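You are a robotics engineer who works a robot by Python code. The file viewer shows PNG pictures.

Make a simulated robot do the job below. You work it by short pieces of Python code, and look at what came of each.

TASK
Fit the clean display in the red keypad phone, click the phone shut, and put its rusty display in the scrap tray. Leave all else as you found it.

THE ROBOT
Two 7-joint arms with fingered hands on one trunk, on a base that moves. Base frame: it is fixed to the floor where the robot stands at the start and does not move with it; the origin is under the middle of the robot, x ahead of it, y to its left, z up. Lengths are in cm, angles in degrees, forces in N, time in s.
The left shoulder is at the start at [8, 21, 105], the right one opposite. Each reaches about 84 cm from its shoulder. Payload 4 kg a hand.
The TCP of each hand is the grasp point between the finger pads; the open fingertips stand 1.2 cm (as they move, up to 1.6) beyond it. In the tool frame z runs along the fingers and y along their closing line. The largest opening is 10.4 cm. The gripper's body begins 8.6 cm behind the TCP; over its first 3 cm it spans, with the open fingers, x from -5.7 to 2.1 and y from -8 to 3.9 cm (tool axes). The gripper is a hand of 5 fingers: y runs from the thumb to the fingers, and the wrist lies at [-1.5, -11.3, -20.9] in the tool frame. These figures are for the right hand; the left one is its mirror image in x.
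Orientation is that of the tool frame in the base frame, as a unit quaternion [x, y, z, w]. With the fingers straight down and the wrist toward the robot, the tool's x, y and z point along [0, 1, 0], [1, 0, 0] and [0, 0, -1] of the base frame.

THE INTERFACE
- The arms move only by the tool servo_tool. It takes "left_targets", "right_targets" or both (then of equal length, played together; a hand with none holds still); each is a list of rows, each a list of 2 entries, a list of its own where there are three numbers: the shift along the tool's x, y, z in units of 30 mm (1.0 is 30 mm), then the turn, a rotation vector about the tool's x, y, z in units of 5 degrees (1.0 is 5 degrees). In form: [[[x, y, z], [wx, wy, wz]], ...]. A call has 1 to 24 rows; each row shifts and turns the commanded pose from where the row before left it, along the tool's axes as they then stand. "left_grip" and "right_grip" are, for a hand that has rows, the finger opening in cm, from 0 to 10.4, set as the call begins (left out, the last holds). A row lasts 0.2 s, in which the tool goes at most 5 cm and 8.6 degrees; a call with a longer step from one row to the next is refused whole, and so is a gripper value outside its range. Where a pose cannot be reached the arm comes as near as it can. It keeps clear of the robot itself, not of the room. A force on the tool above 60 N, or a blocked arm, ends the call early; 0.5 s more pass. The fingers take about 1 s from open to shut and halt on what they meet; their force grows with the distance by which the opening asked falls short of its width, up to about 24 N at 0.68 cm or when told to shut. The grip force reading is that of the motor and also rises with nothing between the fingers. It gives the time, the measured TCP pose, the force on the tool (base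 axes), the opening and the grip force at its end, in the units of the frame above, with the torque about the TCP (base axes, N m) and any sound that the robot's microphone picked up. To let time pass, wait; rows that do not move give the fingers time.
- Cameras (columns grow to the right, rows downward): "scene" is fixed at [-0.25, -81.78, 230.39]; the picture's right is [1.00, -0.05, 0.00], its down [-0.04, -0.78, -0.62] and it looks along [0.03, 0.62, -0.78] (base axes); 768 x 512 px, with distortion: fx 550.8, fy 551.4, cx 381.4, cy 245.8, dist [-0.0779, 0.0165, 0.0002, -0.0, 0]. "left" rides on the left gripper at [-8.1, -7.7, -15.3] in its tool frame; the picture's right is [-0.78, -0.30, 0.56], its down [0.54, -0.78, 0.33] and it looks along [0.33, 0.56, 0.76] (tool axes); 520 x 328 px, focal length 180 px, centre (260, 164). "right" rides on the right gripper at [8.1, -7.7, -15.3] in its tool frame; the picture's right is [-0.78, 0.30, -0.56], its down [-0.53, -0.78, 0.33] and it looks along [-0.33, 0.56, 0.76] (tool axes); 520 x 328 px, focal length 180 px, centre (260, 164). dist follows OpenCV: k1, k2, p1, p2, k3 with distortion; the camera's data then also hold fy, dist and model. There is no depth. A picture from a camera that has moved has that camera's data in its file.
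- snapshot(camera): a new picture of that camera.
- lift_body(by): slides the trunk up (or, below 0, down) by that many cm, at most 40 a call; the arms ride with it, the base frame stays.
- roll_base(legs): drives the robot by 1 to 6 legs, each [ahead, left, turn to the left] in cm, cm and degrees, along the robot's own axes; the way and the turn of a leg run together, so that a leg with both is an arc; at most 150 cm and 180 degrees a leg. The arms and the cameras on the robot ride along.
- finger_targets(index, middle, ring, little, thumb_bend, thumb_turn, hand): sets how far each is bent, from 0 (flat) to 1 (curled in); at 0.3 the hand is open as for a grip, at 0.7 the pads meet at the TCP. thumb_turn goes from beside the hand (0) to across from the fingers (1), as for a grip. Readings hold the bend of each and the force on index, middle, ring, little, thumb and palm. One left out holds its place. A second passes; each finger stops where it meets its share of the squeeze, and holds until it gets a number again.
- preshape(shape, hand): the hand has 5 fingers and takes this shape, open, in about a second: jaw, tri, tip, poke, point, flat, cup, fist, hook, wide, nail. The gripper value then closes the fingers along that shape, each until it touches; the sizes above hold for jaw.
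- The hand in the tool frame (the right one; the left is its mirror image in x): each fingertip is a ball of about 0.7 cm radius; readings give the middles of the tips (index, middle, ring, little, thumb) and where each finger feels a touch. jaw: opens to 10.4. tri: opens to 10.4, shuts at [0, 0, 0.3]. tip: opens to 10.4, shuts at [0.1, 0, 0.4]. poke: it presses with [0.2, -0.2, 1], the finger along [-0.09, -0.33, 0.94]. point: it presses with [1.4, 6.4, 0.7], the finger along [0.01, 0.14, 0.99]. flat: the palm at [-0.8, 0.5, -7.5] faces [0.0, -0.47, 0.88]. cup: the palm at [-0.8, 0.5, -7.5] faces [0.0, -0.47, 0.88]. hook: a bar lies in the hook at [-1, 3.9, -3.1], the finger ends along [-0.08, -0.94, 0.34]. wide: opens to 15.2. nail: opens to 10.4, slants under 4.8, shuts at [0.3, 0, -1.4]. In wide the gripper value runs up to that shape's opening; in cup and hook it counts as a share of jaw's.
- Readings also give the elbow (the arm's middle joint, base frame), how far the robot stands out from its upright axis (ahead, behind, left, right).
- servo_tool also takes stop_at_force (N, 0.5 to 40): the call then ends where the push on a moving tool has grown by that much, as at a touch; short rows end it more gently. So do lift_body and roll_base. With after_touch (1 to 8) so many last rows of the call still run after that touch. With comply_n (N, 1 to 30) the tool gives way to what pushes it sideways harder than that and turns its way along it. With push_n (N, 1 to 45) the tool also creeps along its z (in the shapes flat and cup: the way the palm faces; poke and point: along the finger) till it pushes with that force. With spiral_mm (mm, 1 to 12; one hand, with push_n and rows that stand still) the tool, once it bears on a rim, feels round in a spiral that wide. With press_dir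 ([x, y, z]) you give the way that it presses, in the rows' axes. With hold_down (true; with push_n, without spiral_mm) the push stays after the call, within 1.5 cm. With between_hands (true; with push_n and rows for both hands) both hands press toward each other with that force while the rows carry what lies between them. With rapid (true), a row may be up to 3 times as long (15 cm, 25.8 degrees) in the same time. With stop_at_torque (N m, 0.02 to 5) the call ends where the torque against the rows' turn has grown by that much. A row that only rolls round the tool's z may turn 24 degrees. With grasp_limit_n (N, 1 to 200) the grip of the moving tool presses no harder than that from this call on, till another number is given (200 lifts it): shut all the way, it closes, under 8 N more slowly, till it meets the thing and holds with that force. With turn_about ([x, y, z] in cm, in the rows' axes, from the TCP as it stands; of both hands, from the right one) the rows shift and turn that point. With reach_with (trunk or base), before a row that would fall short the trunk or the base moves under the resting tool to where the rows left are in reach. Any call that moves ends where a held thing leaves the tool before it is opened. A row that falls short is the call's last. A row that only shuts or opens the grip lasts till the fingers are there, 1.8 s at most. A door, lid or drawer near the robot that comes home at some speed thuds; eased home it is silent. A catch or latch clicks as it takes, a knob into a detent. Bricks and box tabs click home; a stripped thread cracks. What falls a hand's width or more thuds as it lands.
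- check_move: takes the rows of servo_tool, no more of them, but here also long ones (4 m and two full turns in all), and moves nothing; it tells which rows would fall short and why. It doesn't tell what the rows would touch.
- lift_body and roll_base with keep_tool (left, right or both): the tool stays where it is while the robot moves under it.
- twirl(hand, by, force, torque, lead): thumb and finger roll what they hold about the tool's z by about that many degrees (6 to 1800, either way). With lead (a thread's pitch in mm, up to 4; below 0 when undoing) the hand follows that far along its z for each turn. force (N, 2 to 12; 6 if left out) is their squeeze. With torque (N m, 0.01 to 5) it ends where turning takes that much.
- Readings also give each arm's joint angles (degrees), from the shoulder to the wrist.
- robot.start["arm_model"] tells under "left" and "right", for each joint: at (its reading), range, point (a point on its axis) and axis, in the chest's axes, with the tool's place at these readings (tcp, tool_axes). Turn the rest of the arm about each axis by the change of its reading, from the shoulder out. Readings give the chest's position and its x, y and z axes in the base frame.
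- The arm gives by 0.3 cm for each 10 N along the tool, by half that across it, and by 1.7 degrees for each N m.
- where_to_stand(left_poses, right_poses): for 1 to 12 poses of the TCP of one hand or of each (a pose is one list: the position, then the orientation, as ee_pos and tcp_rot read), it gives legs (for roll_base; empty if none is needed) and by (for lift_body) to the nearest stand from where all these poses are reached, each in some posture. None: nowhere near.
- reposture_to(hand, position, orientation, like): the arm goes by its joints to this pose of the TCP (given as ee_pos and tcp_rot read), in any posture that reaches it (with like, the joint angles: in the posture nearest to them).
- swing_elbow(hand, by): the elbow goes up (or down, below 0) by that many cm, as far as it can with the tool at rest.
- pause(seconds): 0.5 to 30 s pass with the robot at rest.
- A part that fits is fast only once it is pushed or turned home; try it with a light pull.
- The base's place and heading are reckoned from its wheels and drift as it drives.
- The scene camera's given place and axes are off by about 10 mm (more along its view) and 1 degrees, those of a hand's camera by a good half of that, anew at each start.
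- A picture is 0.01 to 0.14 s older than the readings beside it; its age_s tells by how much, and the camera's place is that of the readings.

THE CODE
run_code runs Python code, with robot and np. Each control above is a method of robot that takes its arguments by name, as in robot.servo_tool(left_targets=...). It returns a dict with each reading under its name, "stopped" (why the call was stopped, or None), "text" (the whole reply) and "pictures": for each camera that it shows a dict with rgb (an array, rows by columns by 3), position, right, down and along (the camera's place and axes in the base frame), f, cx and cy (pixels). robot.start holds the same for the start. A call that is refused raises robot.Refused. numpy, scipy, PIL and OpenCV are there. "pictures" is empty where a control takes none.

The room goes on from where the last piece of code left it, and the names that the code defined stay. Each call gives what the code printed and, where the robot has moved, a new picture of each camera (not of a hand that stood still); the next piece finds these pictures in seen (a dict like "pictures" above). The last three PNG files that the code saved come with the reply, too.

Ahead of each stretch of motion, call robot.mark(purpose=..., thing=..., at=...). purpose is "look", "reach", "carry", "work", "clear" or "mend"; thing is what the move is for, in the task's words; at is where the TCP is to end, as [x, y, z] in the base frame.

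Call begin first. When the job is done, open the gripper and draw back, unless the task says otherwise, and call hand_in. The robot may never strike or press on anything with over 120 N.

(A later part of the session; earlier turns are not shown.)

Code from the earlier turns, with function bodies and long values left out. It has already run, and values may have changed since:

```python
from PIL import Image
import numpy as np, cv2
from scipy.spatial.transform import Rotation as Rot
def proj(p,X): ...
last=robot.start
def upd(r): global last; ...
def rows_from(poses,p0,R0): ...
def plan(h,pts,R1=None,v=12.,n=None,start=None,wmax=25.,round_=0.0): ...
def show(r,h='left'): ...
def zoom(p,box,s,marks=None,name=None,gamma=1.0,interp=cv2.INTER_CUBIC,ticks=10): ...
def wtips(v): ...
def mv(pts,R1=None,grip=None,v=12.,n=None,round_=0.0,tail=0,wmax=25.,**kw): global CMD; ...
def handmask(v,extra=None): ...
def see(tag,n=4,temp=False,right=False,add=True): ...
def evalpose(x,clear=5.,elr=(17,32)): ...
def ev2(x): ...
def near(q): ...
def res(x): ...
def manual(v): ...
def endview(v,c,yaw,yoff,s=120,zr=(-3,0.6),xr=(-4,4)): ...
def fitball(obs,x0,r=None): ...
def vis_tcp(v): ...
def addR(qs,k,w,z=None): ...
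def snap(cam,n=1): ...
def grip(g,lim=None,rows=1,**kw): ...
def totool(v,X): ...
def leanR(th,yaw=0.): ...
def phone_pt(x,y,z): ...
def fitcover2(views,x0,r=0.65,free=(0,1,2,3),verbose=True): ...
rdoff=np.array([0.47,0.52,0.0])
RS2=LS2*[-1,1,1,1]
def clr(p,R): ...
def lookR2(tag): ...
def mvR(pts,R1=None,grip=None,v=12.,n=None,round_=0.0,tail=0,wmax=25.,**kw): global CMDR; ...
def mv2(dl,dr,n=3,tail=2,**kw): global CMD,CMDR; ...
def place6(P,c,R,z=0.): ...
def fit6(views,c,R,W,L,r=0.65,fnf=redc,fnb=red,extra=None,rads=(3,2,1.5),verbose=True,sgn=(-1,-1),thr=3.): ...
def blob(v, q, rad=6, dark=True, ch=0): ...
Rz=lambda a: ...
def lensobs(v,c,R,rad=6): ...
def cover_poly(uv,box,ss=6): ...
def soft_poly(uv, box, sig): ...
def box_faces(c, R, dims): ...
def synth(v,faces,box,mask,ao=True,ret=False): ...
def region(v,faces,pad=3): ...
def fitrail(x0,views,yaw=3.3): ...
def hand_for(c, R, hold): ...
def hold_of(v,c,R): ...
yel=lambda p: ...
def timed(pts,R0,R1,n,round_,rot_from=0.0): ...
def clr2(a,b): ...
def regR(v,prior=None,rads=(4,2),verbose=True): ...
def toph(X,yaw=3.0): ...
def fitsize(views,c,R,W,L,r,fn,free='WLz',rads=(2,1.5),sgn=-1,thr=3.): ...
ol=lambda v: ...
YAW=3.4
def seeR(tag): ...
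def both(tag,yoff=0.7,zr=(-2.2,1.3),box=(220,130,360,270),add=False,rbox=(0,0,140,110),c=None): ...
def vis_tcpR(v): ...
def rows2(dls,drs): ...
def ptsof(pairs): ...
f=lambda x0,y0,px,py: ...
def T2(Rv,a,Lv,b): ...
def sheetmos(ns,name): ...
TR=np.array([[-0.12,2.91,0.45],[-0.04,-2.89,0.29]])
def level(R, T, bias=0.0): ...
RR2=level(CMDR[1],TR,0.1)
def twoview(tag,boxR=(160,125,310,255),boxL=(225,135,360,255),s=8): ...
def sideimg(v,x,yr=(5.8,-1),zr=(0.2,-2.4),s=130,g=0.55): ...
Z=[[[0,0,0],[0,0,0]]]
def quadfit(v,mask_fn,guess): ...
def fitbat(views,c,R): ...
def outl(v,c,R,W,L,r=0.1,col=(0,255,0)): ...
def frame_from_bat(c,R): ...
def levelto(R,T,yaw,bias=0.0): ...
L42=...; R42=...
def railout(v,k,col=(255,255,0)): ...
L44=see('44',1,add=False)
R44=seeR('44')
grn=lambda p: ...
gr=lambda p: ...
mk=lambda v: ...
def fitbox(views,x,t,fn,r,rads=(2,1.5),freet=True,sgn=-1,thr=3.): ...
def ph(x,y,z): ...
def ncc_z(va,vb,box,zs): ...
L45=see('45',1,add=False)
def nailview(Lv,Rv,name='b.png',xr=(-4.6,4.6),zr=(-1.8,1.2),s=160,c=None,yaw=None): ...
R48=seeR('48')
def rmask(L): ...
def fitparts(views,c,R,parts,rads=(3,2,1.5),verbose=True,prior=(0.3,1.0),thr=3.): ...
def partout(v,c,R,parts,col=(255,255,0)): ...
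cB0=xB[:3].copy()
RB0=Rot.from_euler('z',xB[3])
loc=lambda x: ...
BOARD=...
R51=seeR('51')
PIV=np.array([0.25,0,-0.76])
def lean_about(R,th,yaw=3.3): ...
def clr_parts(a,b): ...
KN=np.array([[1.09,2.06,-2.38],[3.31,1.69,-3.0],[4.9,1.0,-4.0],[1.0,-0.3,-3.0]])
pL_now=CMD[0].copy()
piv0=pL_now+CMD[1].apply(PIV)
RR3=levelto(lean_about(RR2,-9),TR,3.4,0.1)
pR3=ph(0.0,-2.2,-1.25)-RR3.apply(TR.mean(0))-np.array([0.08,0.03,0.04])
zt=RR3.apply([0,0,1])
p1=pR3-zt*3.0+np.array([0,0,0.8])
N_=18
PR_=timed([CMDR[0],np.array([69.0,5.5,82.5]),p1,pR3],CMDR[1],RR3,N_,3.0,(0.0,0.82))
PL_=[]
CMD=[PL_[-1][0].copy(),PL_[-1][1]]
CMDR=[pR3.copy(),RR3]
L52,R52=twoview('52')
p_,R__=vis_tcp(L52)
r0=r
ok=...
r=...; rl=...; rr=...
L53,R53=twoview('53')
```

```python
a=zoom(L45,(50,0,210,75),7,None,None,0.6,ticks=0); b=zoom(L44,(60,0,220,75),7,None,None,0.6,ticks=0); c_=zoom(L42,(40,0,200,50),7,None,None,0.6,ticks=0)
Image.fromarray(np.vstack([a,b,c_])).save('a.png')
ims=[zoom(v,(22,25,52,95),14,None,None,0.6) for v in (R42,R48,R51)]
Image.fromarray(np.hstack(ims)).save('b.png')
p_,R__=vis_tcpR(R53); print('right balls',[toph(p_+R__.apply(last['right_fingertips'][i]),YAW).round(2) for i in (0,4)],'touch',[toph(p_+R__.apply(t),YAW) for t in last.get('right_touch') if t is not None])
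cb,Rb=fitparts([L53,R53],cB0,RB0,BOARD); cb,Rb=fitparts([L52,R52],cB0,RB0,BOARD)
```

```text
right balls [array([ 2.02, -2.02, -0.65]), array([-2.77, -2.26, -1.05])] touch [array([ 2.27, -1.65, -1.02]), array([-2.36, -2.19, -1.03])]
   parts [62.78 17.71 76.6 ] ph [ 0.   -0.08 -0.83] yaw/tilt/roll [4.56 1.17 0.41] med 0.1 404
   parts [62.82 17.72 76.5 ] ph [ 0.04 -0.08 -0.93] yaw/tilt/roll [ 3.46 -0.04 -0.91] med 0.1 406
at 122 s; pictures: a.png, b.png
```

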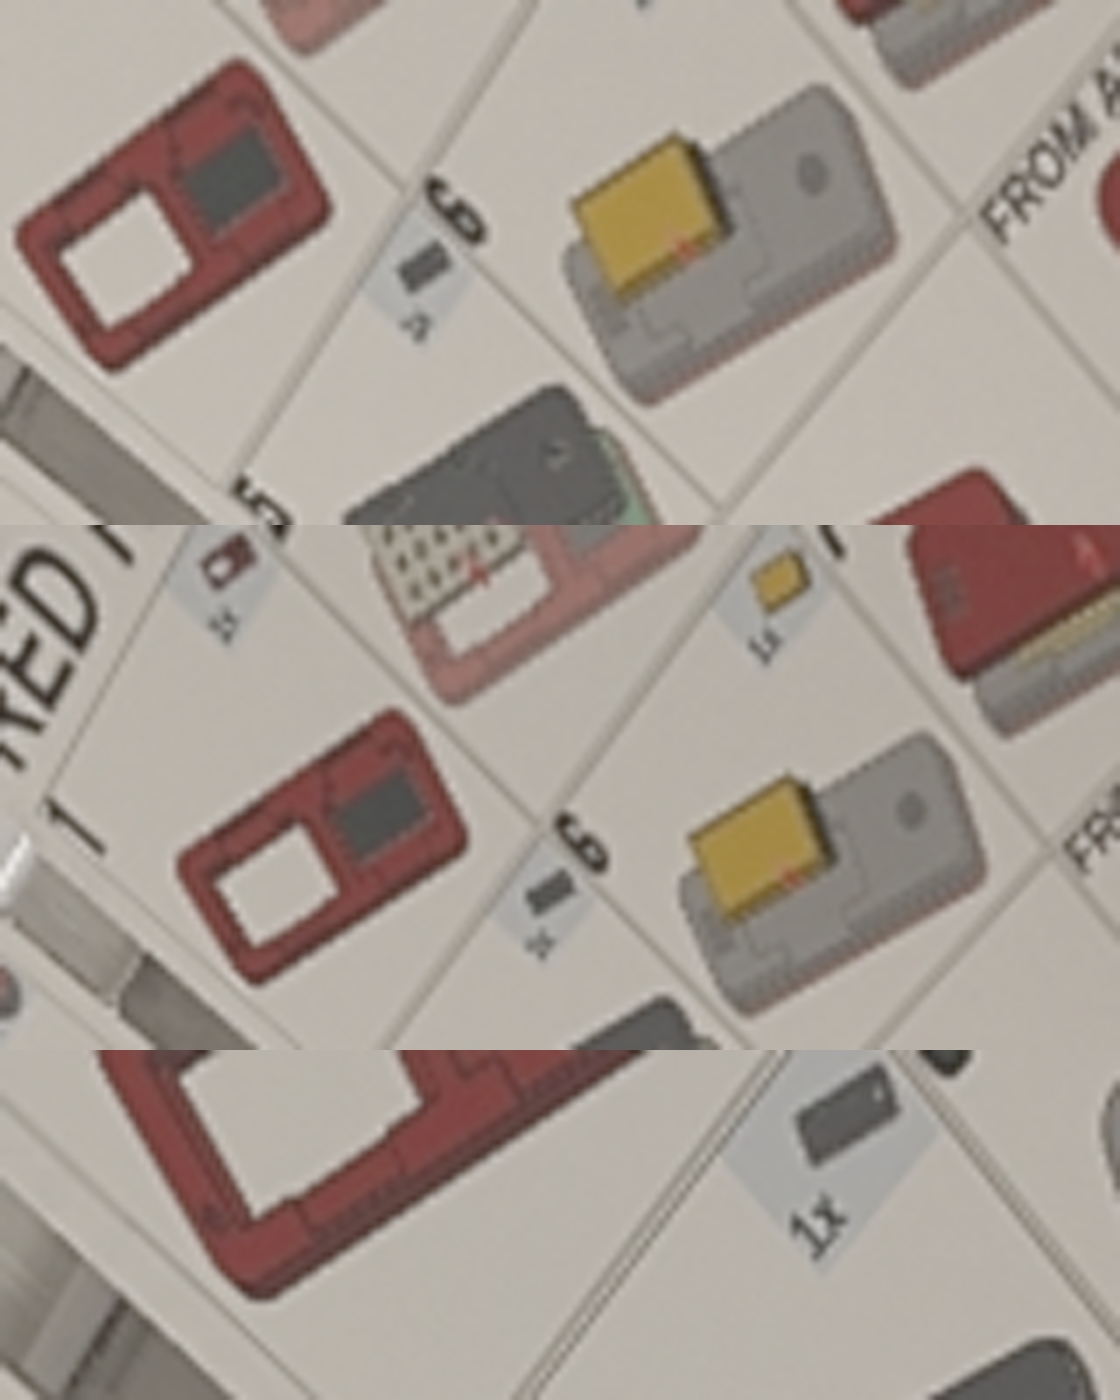

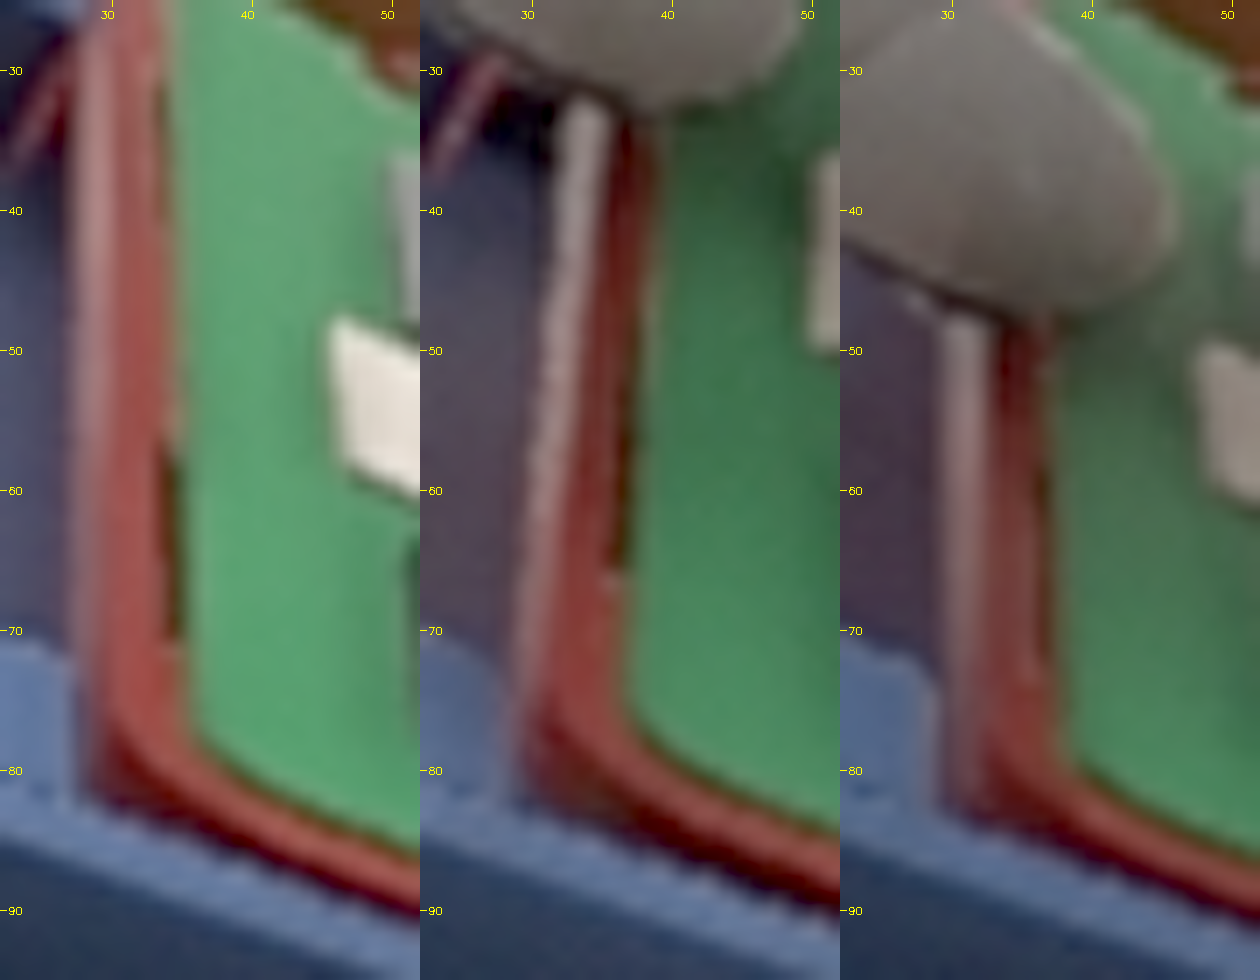

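```python
def strip(v,x0=-3.0,x1=-1.6,z=-1.0,s=110,g=0.55):
    ys=np.arange(6,-6,-1/s); xs=np.arange(x1,x0,-1/s); Y,X=np.meshgrid(ys,xs)
    uv=proj(v,ph(X.ravel(),Y.ravel(),z)).reshape(Y.shape+(2,)).astype(np.float32)-0.5
    im=cv2.remap(v['rgb'],uv[...,0],uv[...,1],cv2.INTER_CUBIC); im=(255*(im/255.)**g).astype(np.uint8).copy()
    for y in range(-5,6): cv2.line(im,(int((6-y)*s),0),(int((6-y)*s),8),(255,255,0),1); cv2.putText(im,str(y),(int((6-y)*s)-6,22),0,0.45,(255,255,0),1)
    return im
Image.fromarray(np.vstack([strip(v) for v in (R42,R44,L44,L45,R52,R53,L52)])).save('a.png')
zoom(L42,(45,0,125,42),16,None,'b.png',0.45,ticks=0);
```

```text
at 122 s; pictures: a.png, b.png
```

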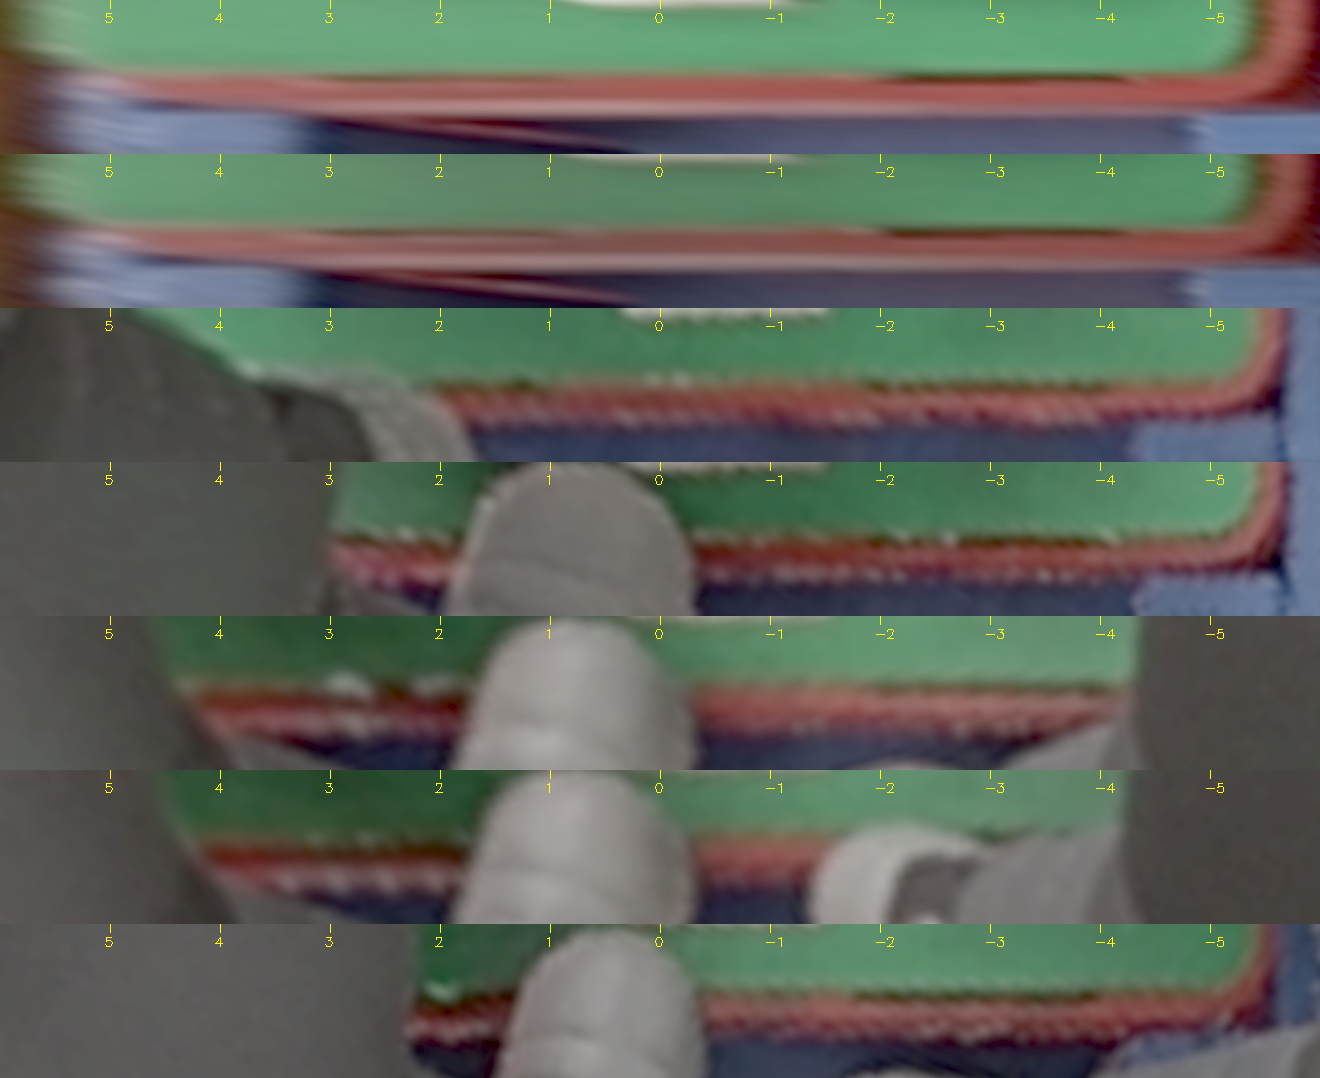

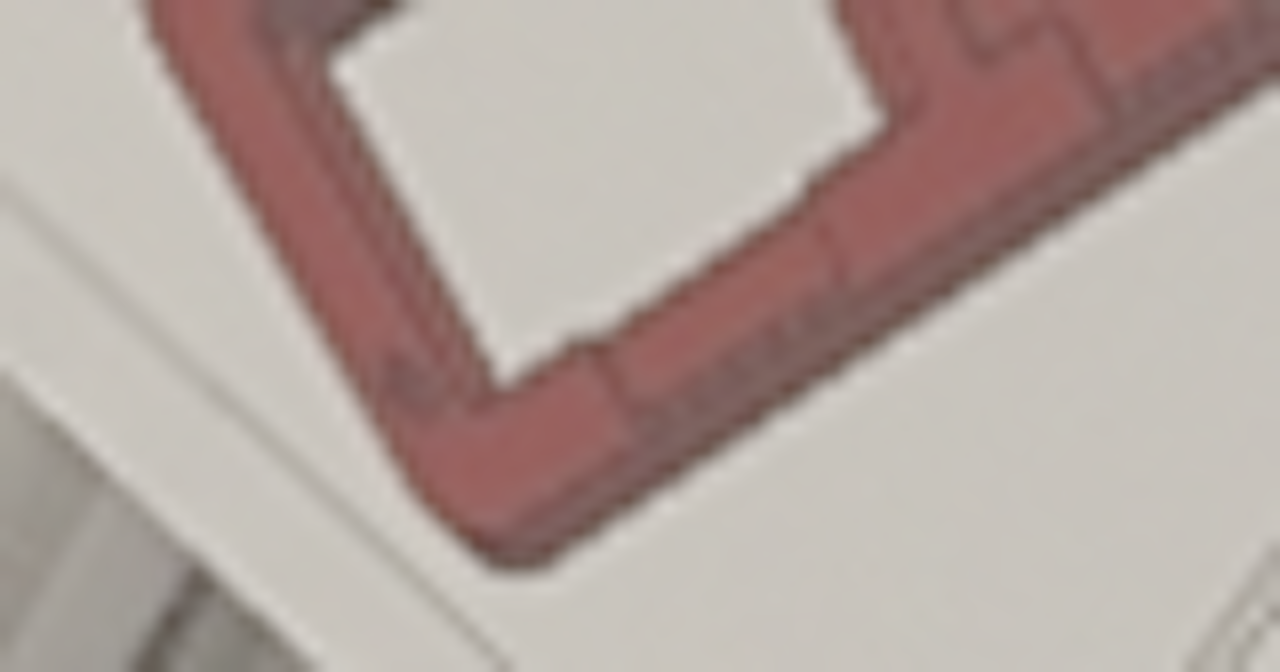

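```python
RR4=Rot.from_rotvec(np.radians(0.6)*np.array([-np.sin(np.radians(3.4)),np.cos(np.radians(3.4)),0]))*CMDR[1]
pR4=CMDR[0]+CMDR[1].apply(TR.mean(0))+np.array([-0.03,0.55,-0.14])-RR4.apply(TR.mean(0))
robot.mark(purpose='mend', thing='red phone shell (grip anew, lower)', at=list(map(float,np.round(pR4+rdoff,1))))
rr=Z+plan('right',[pR4],RR4,n=3,start=tuple(CMDR))
r=upd(robot.servo_tool(right_targets=rr,right_grip=5.6)); CMDR=[pR4.copy(),RR4]
show(r,'left'); show(r,'right'); print(r['left_fingertips'][::4],r.get('left_touch'),r.get('right_touch'),[l for l in r['text'].split('\n') if 'heard' in l])
L54,R54=twoview('54')
p_,R__=vis_tcpR(R54); print('right open',toph(p_+R__.apply(np.array(last['right_fingertips'])[[0,4]]),YAW).tolist(),'squeezed',toph(p_+R__.apply(TR),YAW).tolist())
cb,Rb=fitparts([L54,R54],cB0,RB0,BOARD)
```

```text
t 126.4 stop None | pos [63.23 18.15 75.93] rot [-24.66  -1.8    2.7 ] F [1.2, 0.5, 3.6] T [-0.02, 0.09, 0.01] gap 3.73 gf 24.0 ff [21.0, 0.0, 0.0, 0.1, 22.3, 0.1]
   > right joints allow a turn about the tool's z of: [90.0, -100.0]
t 126.4 stop None | pos [63.48 16.31 76.34] rot [40.19 -0.5   2.98] F [-0.2, -0.2, -1.3] T [0.03, 0.0, -0.03] gap 5.8 gf 0.2 ff [0.0, 0.1, 0.0, 0.0, 0.0, 0.0]
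   > right joints allow a turn about the tool's z of: [90.0, -100.0]
[[-0.15, 2.69, -1.26], [-0.16, -2.73, -1.4]] [[0.32, 2.3, -0.76], None, None, None, [0.2, -2.2, -0.73]] None []
54 n 36 med 0.37 C [55.38 16.59 92.78] sd [0.008 0.01  0.016]
54 n 20 med 0.26 C [55.3  11.87 92.55] sd [0.02  0.056 0.062]
left vis-cmd [0.01 0.08 0.18] [ 0.19  0.57 -0.18] read-cmd [0.37 0.6  0.22] [ 0.3   0.14 -0.13]
right vis-cmd [0.11 0.01 0.15] [ 0.31 -0.22 -0.16] read-cmd [0.76 0.37 0.03] [ 0.2  -0.23 -0.41]
right open [[3.48, -1.66, -1.18], [-3.63, -1.64, -1.29]] squeezed [[2.87, -1.68, -1.31], [-2.93, -1.66, -1.28]]
   parts [62.76 17.73 76.59] ph [-0.01 -0.06 -0.84] yaw/tilt/roll [ 3.95  1.21 -1.06] med 0.1 405
at 126 s; pictures: scene, right, a.png, b.png
```

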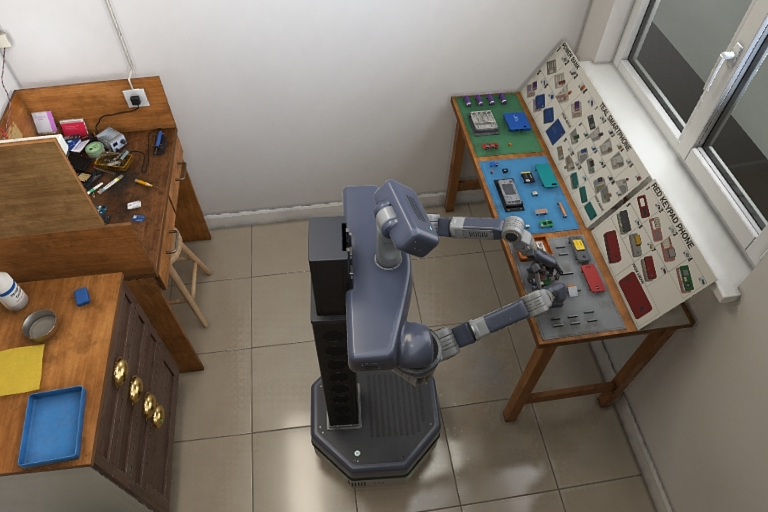

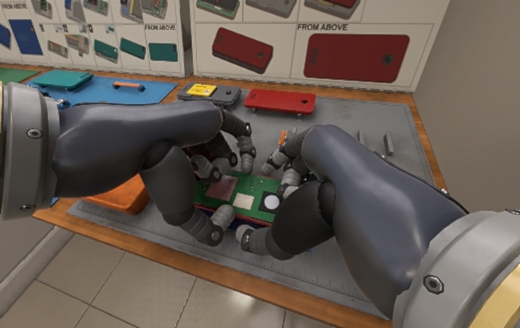

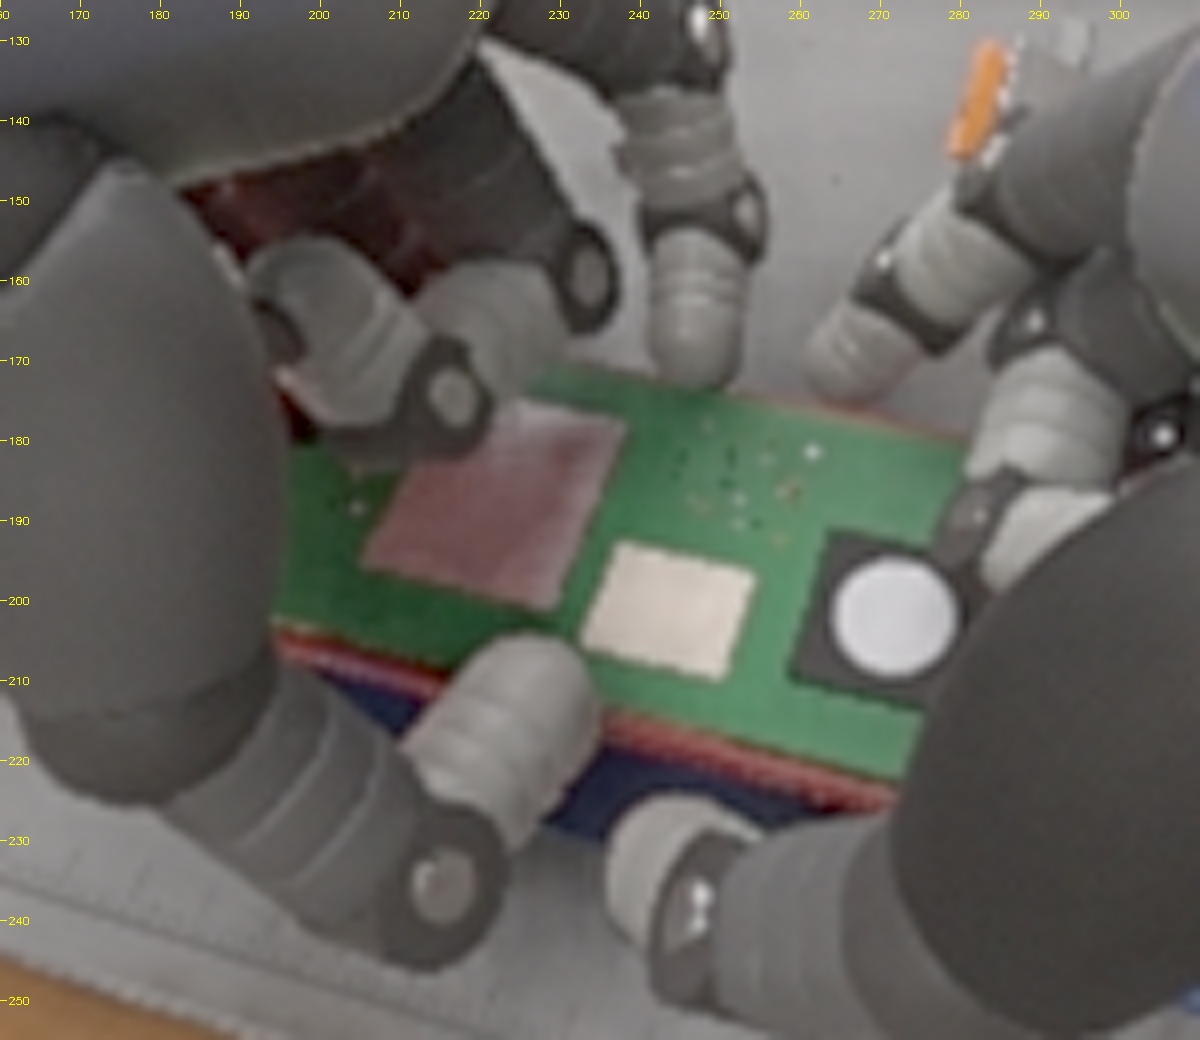

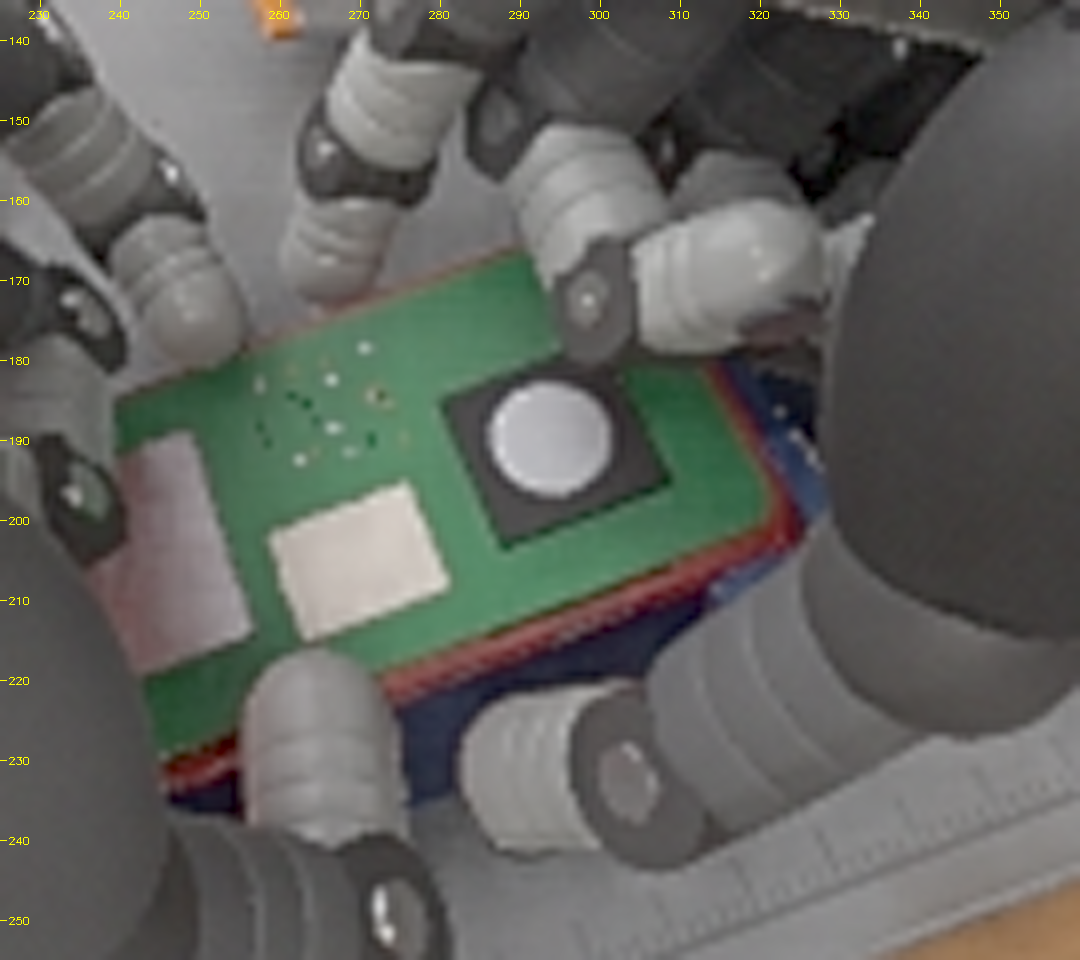

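```python
robot.mark(purpose='work', thing='green board (pull it off its pins)', at=list(map(float,np.round(CMD[0]+rdoff+np.array([0,0,0.7]),1))))
r=mvR([CMDR[0]+np.array([0.03,0,-0.12])],n=1)
r=upd(robot.servo_tool(right_targets=Z,right_grip=0,grasp_limit_n=200))
r0=r
ok=3.6<r['left_finger_gap']<4.1 and 3.85<r['right_finger_gap']<4.3 and r['right_grip_force']>18 and np.linalg.norm(r['left_wrist_force'])<9 and np.linalg.norm(r['right_wrist_force'])<6 and abs(r['right_finger forces'][0]-r['right_finger forces'][4])<7
if ok:
    dls=[[0,0,1.55],[0,0,0],[0,0,-0.8]]
    drs=[[0,0,-0.65],[0,0,0],[0,0,0.65]]
    rl,rr=rows2(dls,drs)
    r=upd(robot.servo_tool(left_targets=rl,right_targets=rr))
    CMD[0]=CMD[0]+np.sum(dls,0); CMDR[0]=CMDR[0]+np.sum(drs,0)
show(r0,'left'); show(r0,'right'); print(r0['left_fingertips'][::4],r0['right_fingertips'][::4],r0.get('left_touch'),r0.get('right_touch'))
print(ok); show(r,'left'); show(r,'right'); print(r['left_fingertips'][::4],r['right_fingertips'][::4],r.get('left_touch'),r.get('right_touch'),[l for l in r['text'].split('\n') if 'heard' in l])
L55,R55=twoview('55')
```

```text
t 126.8 stop None | pos [63.36 16.31 76.27] rot [40.19 -0.5   2.98] F [-1.5, -0.8, -0.1] T [0.02, 0.01, 0.02] gap 5.8 gf 0.0 ff [0.0, 0.1, 0.0, 0.0, 0.1, 0.0]
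   > right joints allow a turn about the tool's z of: [90.0, -100.0]
   cmdR [62.75 15.94 76.19] read-cmd [0.61 0.37 0.08] tips [-0.03, 3.52, 0.38] [-0.02, -3.59, 0.29]
t 128.3 stop None | pos [63.22 18.14 75.93] rot [-24.66  -1.8    2.7 ] F [0.5, 0.2, 3.7] T [-0.02, 0.06, 0.01] gap 3.73 gf 24.1 ff [21.1, 0.0, 0.0, 0.1, 22.2, 0.1]
   > right joints allow a turn about the tool's z of: [90.0, -100.0]
t 128.3 stop None | pos [63.33 16.31 76.25] rot [40.19 -0.33  2.98] F [-0.1, -0.1, -0.1] T [0.02, 0.03, 0.03] gap 4.2 gf 24.1 ff [22.8, 0.1, 0.0, 0.0, 23.5, 0.1]
   > right joints allow a turn about the tool's z of: [90.0, -100.0]
[[-0.15, 2.69, -1.26], [-0.16, -2.73, -1.4]] [[0.05, 3.02, 0.4], [-0.01, -2.81, 0.31]] [[0.39, 2.19, -0.71], None, None, None, [0.18, -2.22, -0.64]] [[-0.01, 2.78, 0.31], None, None, None, [0.04, -2.3, 0.26]]
True
t 129.5 stop stopped in row 3 (left hand): the held thing left the tool; the commanded pose is now the measured one | pos [62.93 18.37 77.22] rot [-24.58  -1.88   2.7 ] F [-12.5, 4.0, 4.2] T [-0.02, -0.09, 0.0] gap 0.58 gf 24.3 ff [0.1, 0.0, 0.3, 0.1, 18.1, 0.1]
   > left joints allow a turn about the tool's z of: [130.0, -150.0]
   > right joints allow a turn about the tool's z of: [90.0, -100.0]
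   > heard: pop
   > stopped in row 3 (left hand): the held thing left the tool; the commanded pose is now the measured one
t 129.5 stop stopped in row 3 (left hand): the held thing left the tool; the commanded pose is now the measured one | pos [63.36 16.31 75.7 ] rot [40.02 -0.17  2.56] F [0.3, -3.7, 0.1] T [-0.07, 0.22, -0.12] gap 3.3 gf 24.1 ff [26.1, 3.7, 0.1, 0.1, 25.0, 0.1]
   > left joints allow a turn about the tool's z of: [130.0, -150.0]
   > right joints allow a turn about the tool's z of: [90.0, -100.0]
   > heard: pop
   > stopped in row 3 (left hand): the held thing left the tool; the commanded pose is now the measured one
[[-0.57, 0.31, -1.81], [-0.14, -0.94, -1.79]] [[-0.14, 2.19, 0.32], [0.18, -2.22, 0.19]] [None, None, [3.27, 1.44, -3.02], None, [-0.2, -0.27, -1.25]] [[0.25, 2.85, -1.09], [-1.5, 2.11, -2.49], None, None, [0.09, -1.91, 0.12]] ['heard: pop']
55 n 42 med 0.41 C [54.91 16.64 94.1 ] sd [0.008 0.01  0.016]
55 n 22 med 0.42 C [55.4  11.79 92.01] sd [0.017 0.023 0.033]
left vis-cmd [-0.43  0.16  0.77] [ 0.34  0.46 -0.24] read-cmd [0.07 0.82 0.76] [ 0.38  0.06 -0.11]
right vis-cmd [ 0.12 -0.14 -0.31] [ 0.19  0.02 -0.4 ] read-cmd [ 0.61  0.37 -0.49] [ 0.01  0.21 -0.69]
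at 130 s; pictures: scene, right, left, a.png, b.png
```

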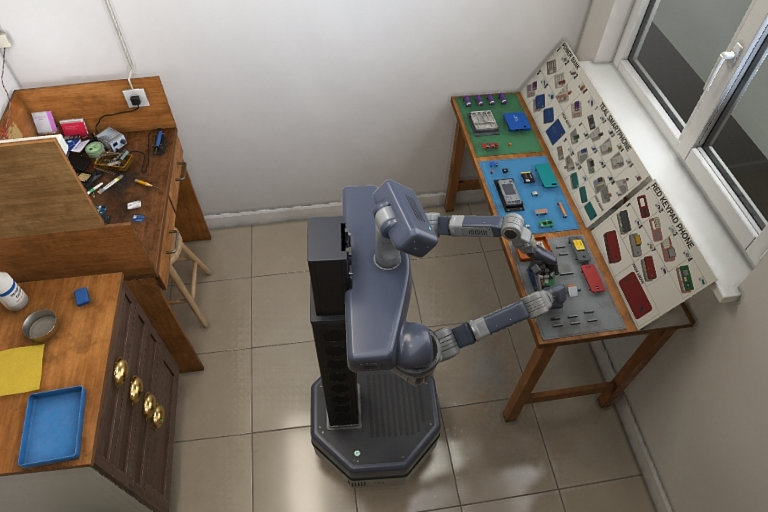

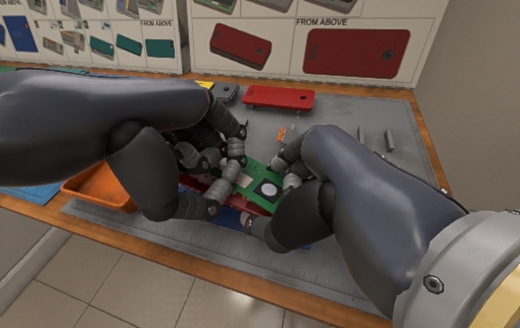

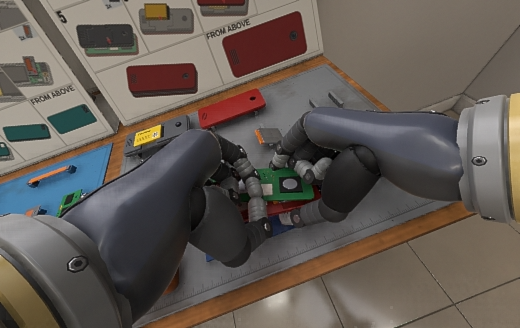

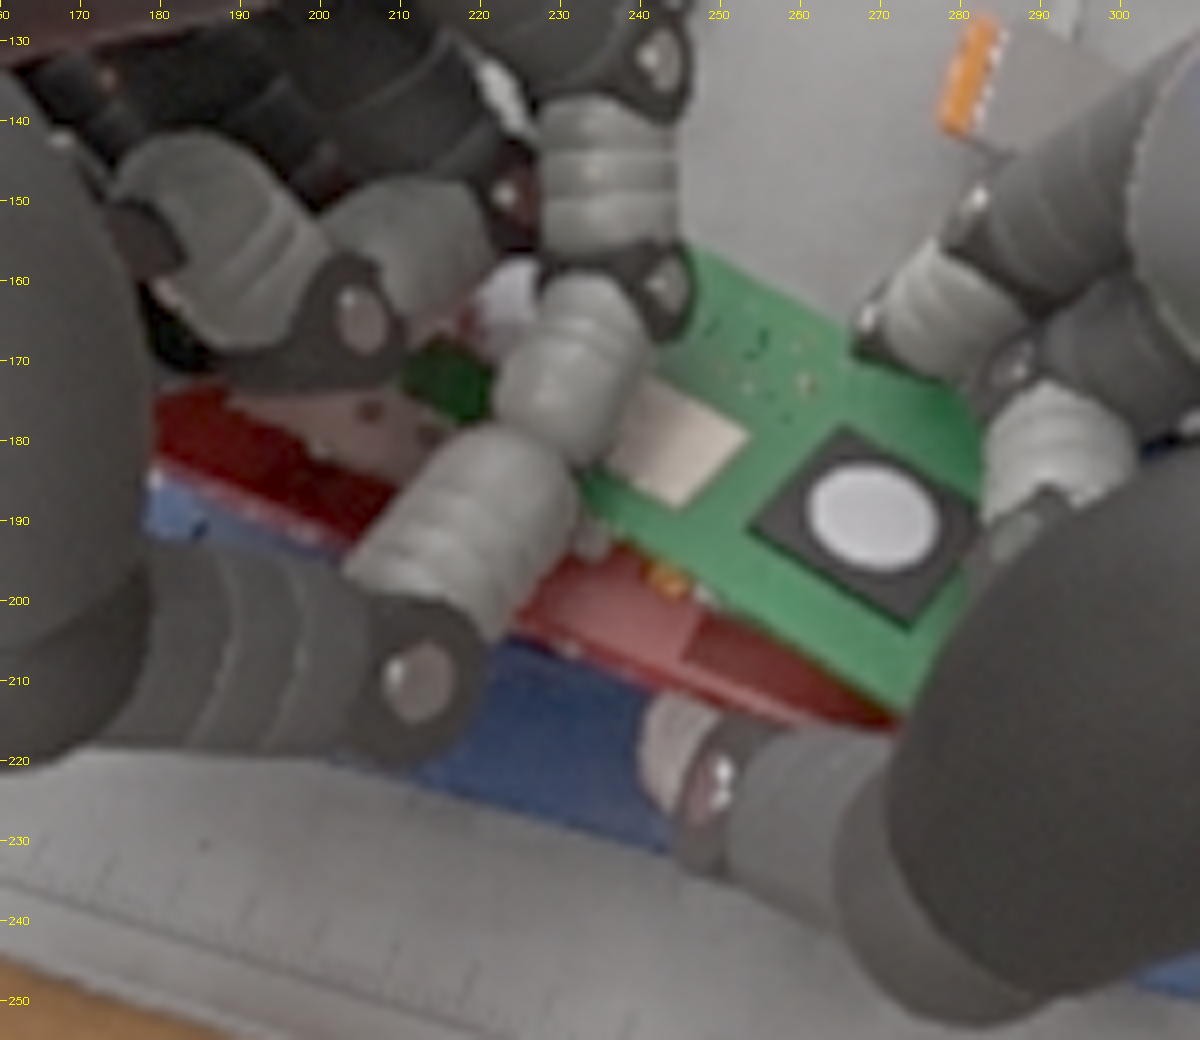

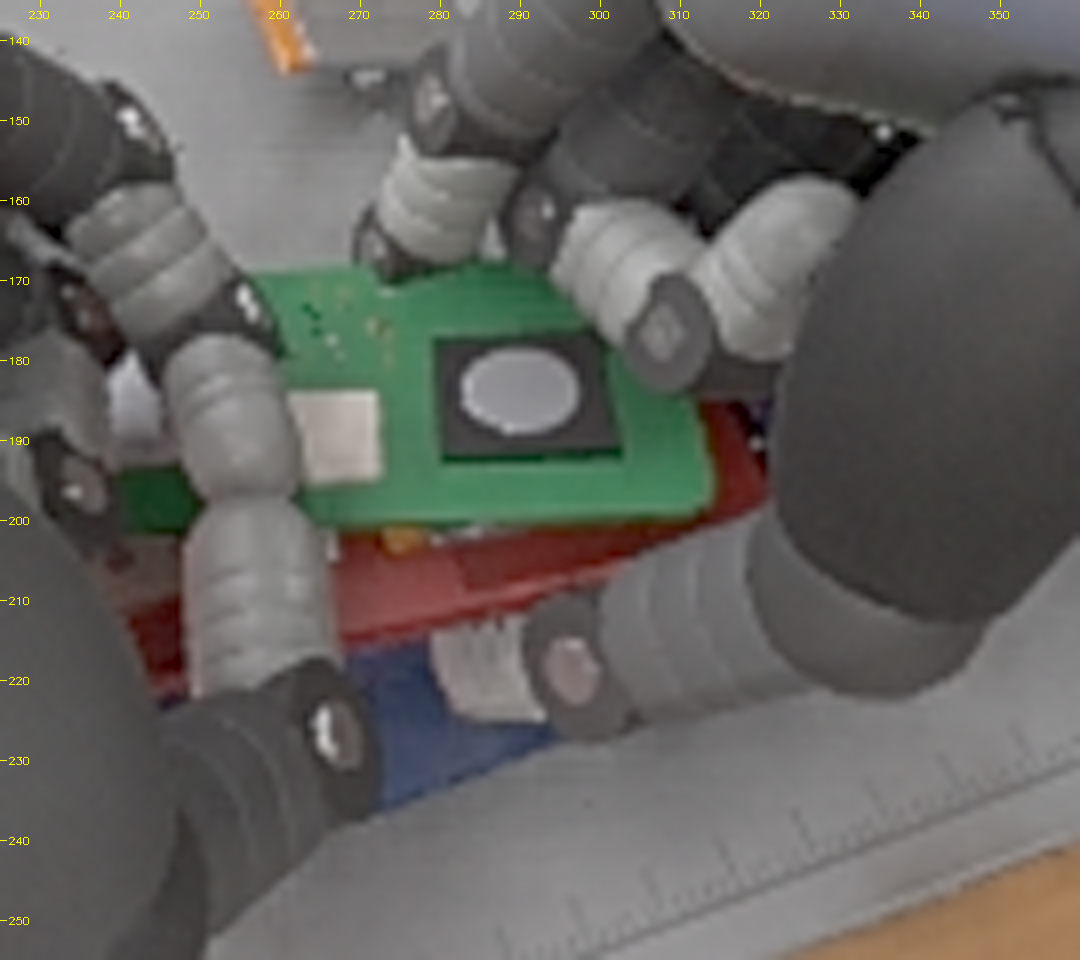

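```python
print(last['text'])
pl_,Rl_=vis_tcp(L55); pr_,Rr_=vis_tcpR(R55)
for h,p_,R__ in [('left',pl_,Rl_),('right',pr_,Rr_)]:
    print(h,'tcp',p_.round(2),'balls',toph(p_+R__.apply(np.array(last[h+'_fingertips'])[[0,4]]),YAW).tolist(),'touch',[toph(p_+R__.apply(t),YAW).tolist() if t is not None else None for t in last.get(h+'_touch')])
def T55(a,b): X,e=T2(R55,a,L55,b); return toph(X,YAW),e
print('disc',T55((873,516),(519,390)),'spk corners',T55((750,527),(443,462)),T55((908,628),(622,457)),T55((846,427),(435,340)))
print('white',T55((677,507),(383,480)),T55((749,435),(379,391)))
print('notch',T55((682,658),(466,590)),'flex',T55((668,580),(402,540)))
zoom(R55,(140,120,330,260),6,None,'a.png',0.5); zoom(L55,(190,135,360,280),7,None,'b.png',0.5)
sc=snap('scene',1); zoom(sc,(505,230,605,330),9,None,'c.png',0.8);
```

```text
time: 129.5
left_ee_pos: [62.93, 18.37, 77.22]
left_tcp_rot: [0.674, 0.707, -0.139, 0.162]
left_wrist_force: [-12.5, 4.0, 4.2]
left_wrist_torque: [-0.02, -0.09, 0.0]
left_finger_gap: 0.58
left_grip_force: 24.3
left_shape: nail
left_bend: [0.78, 1.0, 1.0, 1.0, 1.0, 1.0]
left_finger forces: [0.1, 0.0, 0.3, 0.1, 18.1, 0.1]
left_fingertips: [[-0.57, 0.31, -1.81], [0.91, -0.15, -5.87], [2.53, -0.38, -6.58], [3.71, -0.54, -7.08], [-0.14, -0.94, -1.79]]
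left_touch: [-, -, [3.27, 1.44, -3.02], -, [-0.2, -0.27, -1.25]]
left_joint angles: [51.3, 48.8, -64.5, 90.7, 48.7, -65.0, 32.7]
left_elbow: [25.43, 39.39, 84.21]
right_ee_pos: [63.36, 16.31, 75.7]
right_tcp_rot: [0.649, 0.68, 0.243, -0.241]
right_wrist_force: [0.3, -3.7, 0.1]
right_wrist_torque: [-0.07, 0.22, -0.12]
right_finger_gap: 3.3
right_grip_force: 24.1
right_shape: tip
right_bend: [0.58, 1.0, 1.0, 1.0, 0.57, 1.0]
right_finger forces: [26.1, 3.7, 0.1, 0.1, 25.0, 0.1]
right_fingertips: [[-0.14, 2.19, 0.32], [-0.93, -0.17, -5.9], [-2.43, -0.37, -6.59], [-3.62, -0.51, -7.12], [0.18, -2.22, 0.19]]
right_touch: [[0.25, 2.85, -1.09], [-1.5, 2.11, -2.49], -, -, [0.09, -1.91, 0.12]]
right_joint angles: [-49.9, 43.0, 36.6, 68.7, 1.3, -57.2, 21.4]
right_elbow: [24.25, -5.24, 81.52]
left joints allow a turn about the tool's z of: [130.0, -150.0]
right joints allow a turn about the tool's z of: [90.0, -100.0]
trunk travel left (down, up): [-42.2, 41.8]
robot x, y, heading: [4.83, 0.09, 0.3]
stands out: [63.4, 27.0, 46.8, 30.0]
chest position: [4.93, 0.14, 104.75]
chest axes: [[1.0, 0.0002, -0.0007], [-0.0002, 1.0, -0.0013], [0.0007, 0.0013, 1.0]]
heard: pop
stopped in row 3 (left hand): the held thing left the tool; the commanded pose is now the measured one
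left tcp [62.42 17.72 77.23] balls [[-0.06, 0.18, 1.68], [-1.31, 0.58, 1.47]] touch [None, None, [1.11, 4.17, 1.2], None, [-0.63, 0.29, 1.01]]
right tcp [62.87 15.8  75.88] balls [[2.18, -1.92, -1.84], [-2.23, -1.7, -1.62]] touch [[2.81, -2.54, -0.49], [2.04, -4.77, -0.57], None, None, [-1.92, -1.82, -1.62]]
disc (array([ 0.04, -3.15,  0.29]), [0.01, 0.01]) spk corners (array([-0.58, -1.9 ,  0.55]), [0.02, 0.02]) (array([-1.34, -3.88,  0.55]), [0.02, 0.02]) (array([ 1.32, -2.48, -0.02]), [0.01, 0.01])
white (array([-0.7 , -1.13,  0.9 ]), [0.0, 0.0]) (array([ 0.64, -1.51,  0.48]), [0.01, 0.01])
notch (array([-2.09, -1.57,  0.23]), [0.01, 0.01]) flex (array([-1.2 , -1.09,  0.14]), [0.02, 0.02])
at 130 s; pictures: a.png, b.png, c.png
```

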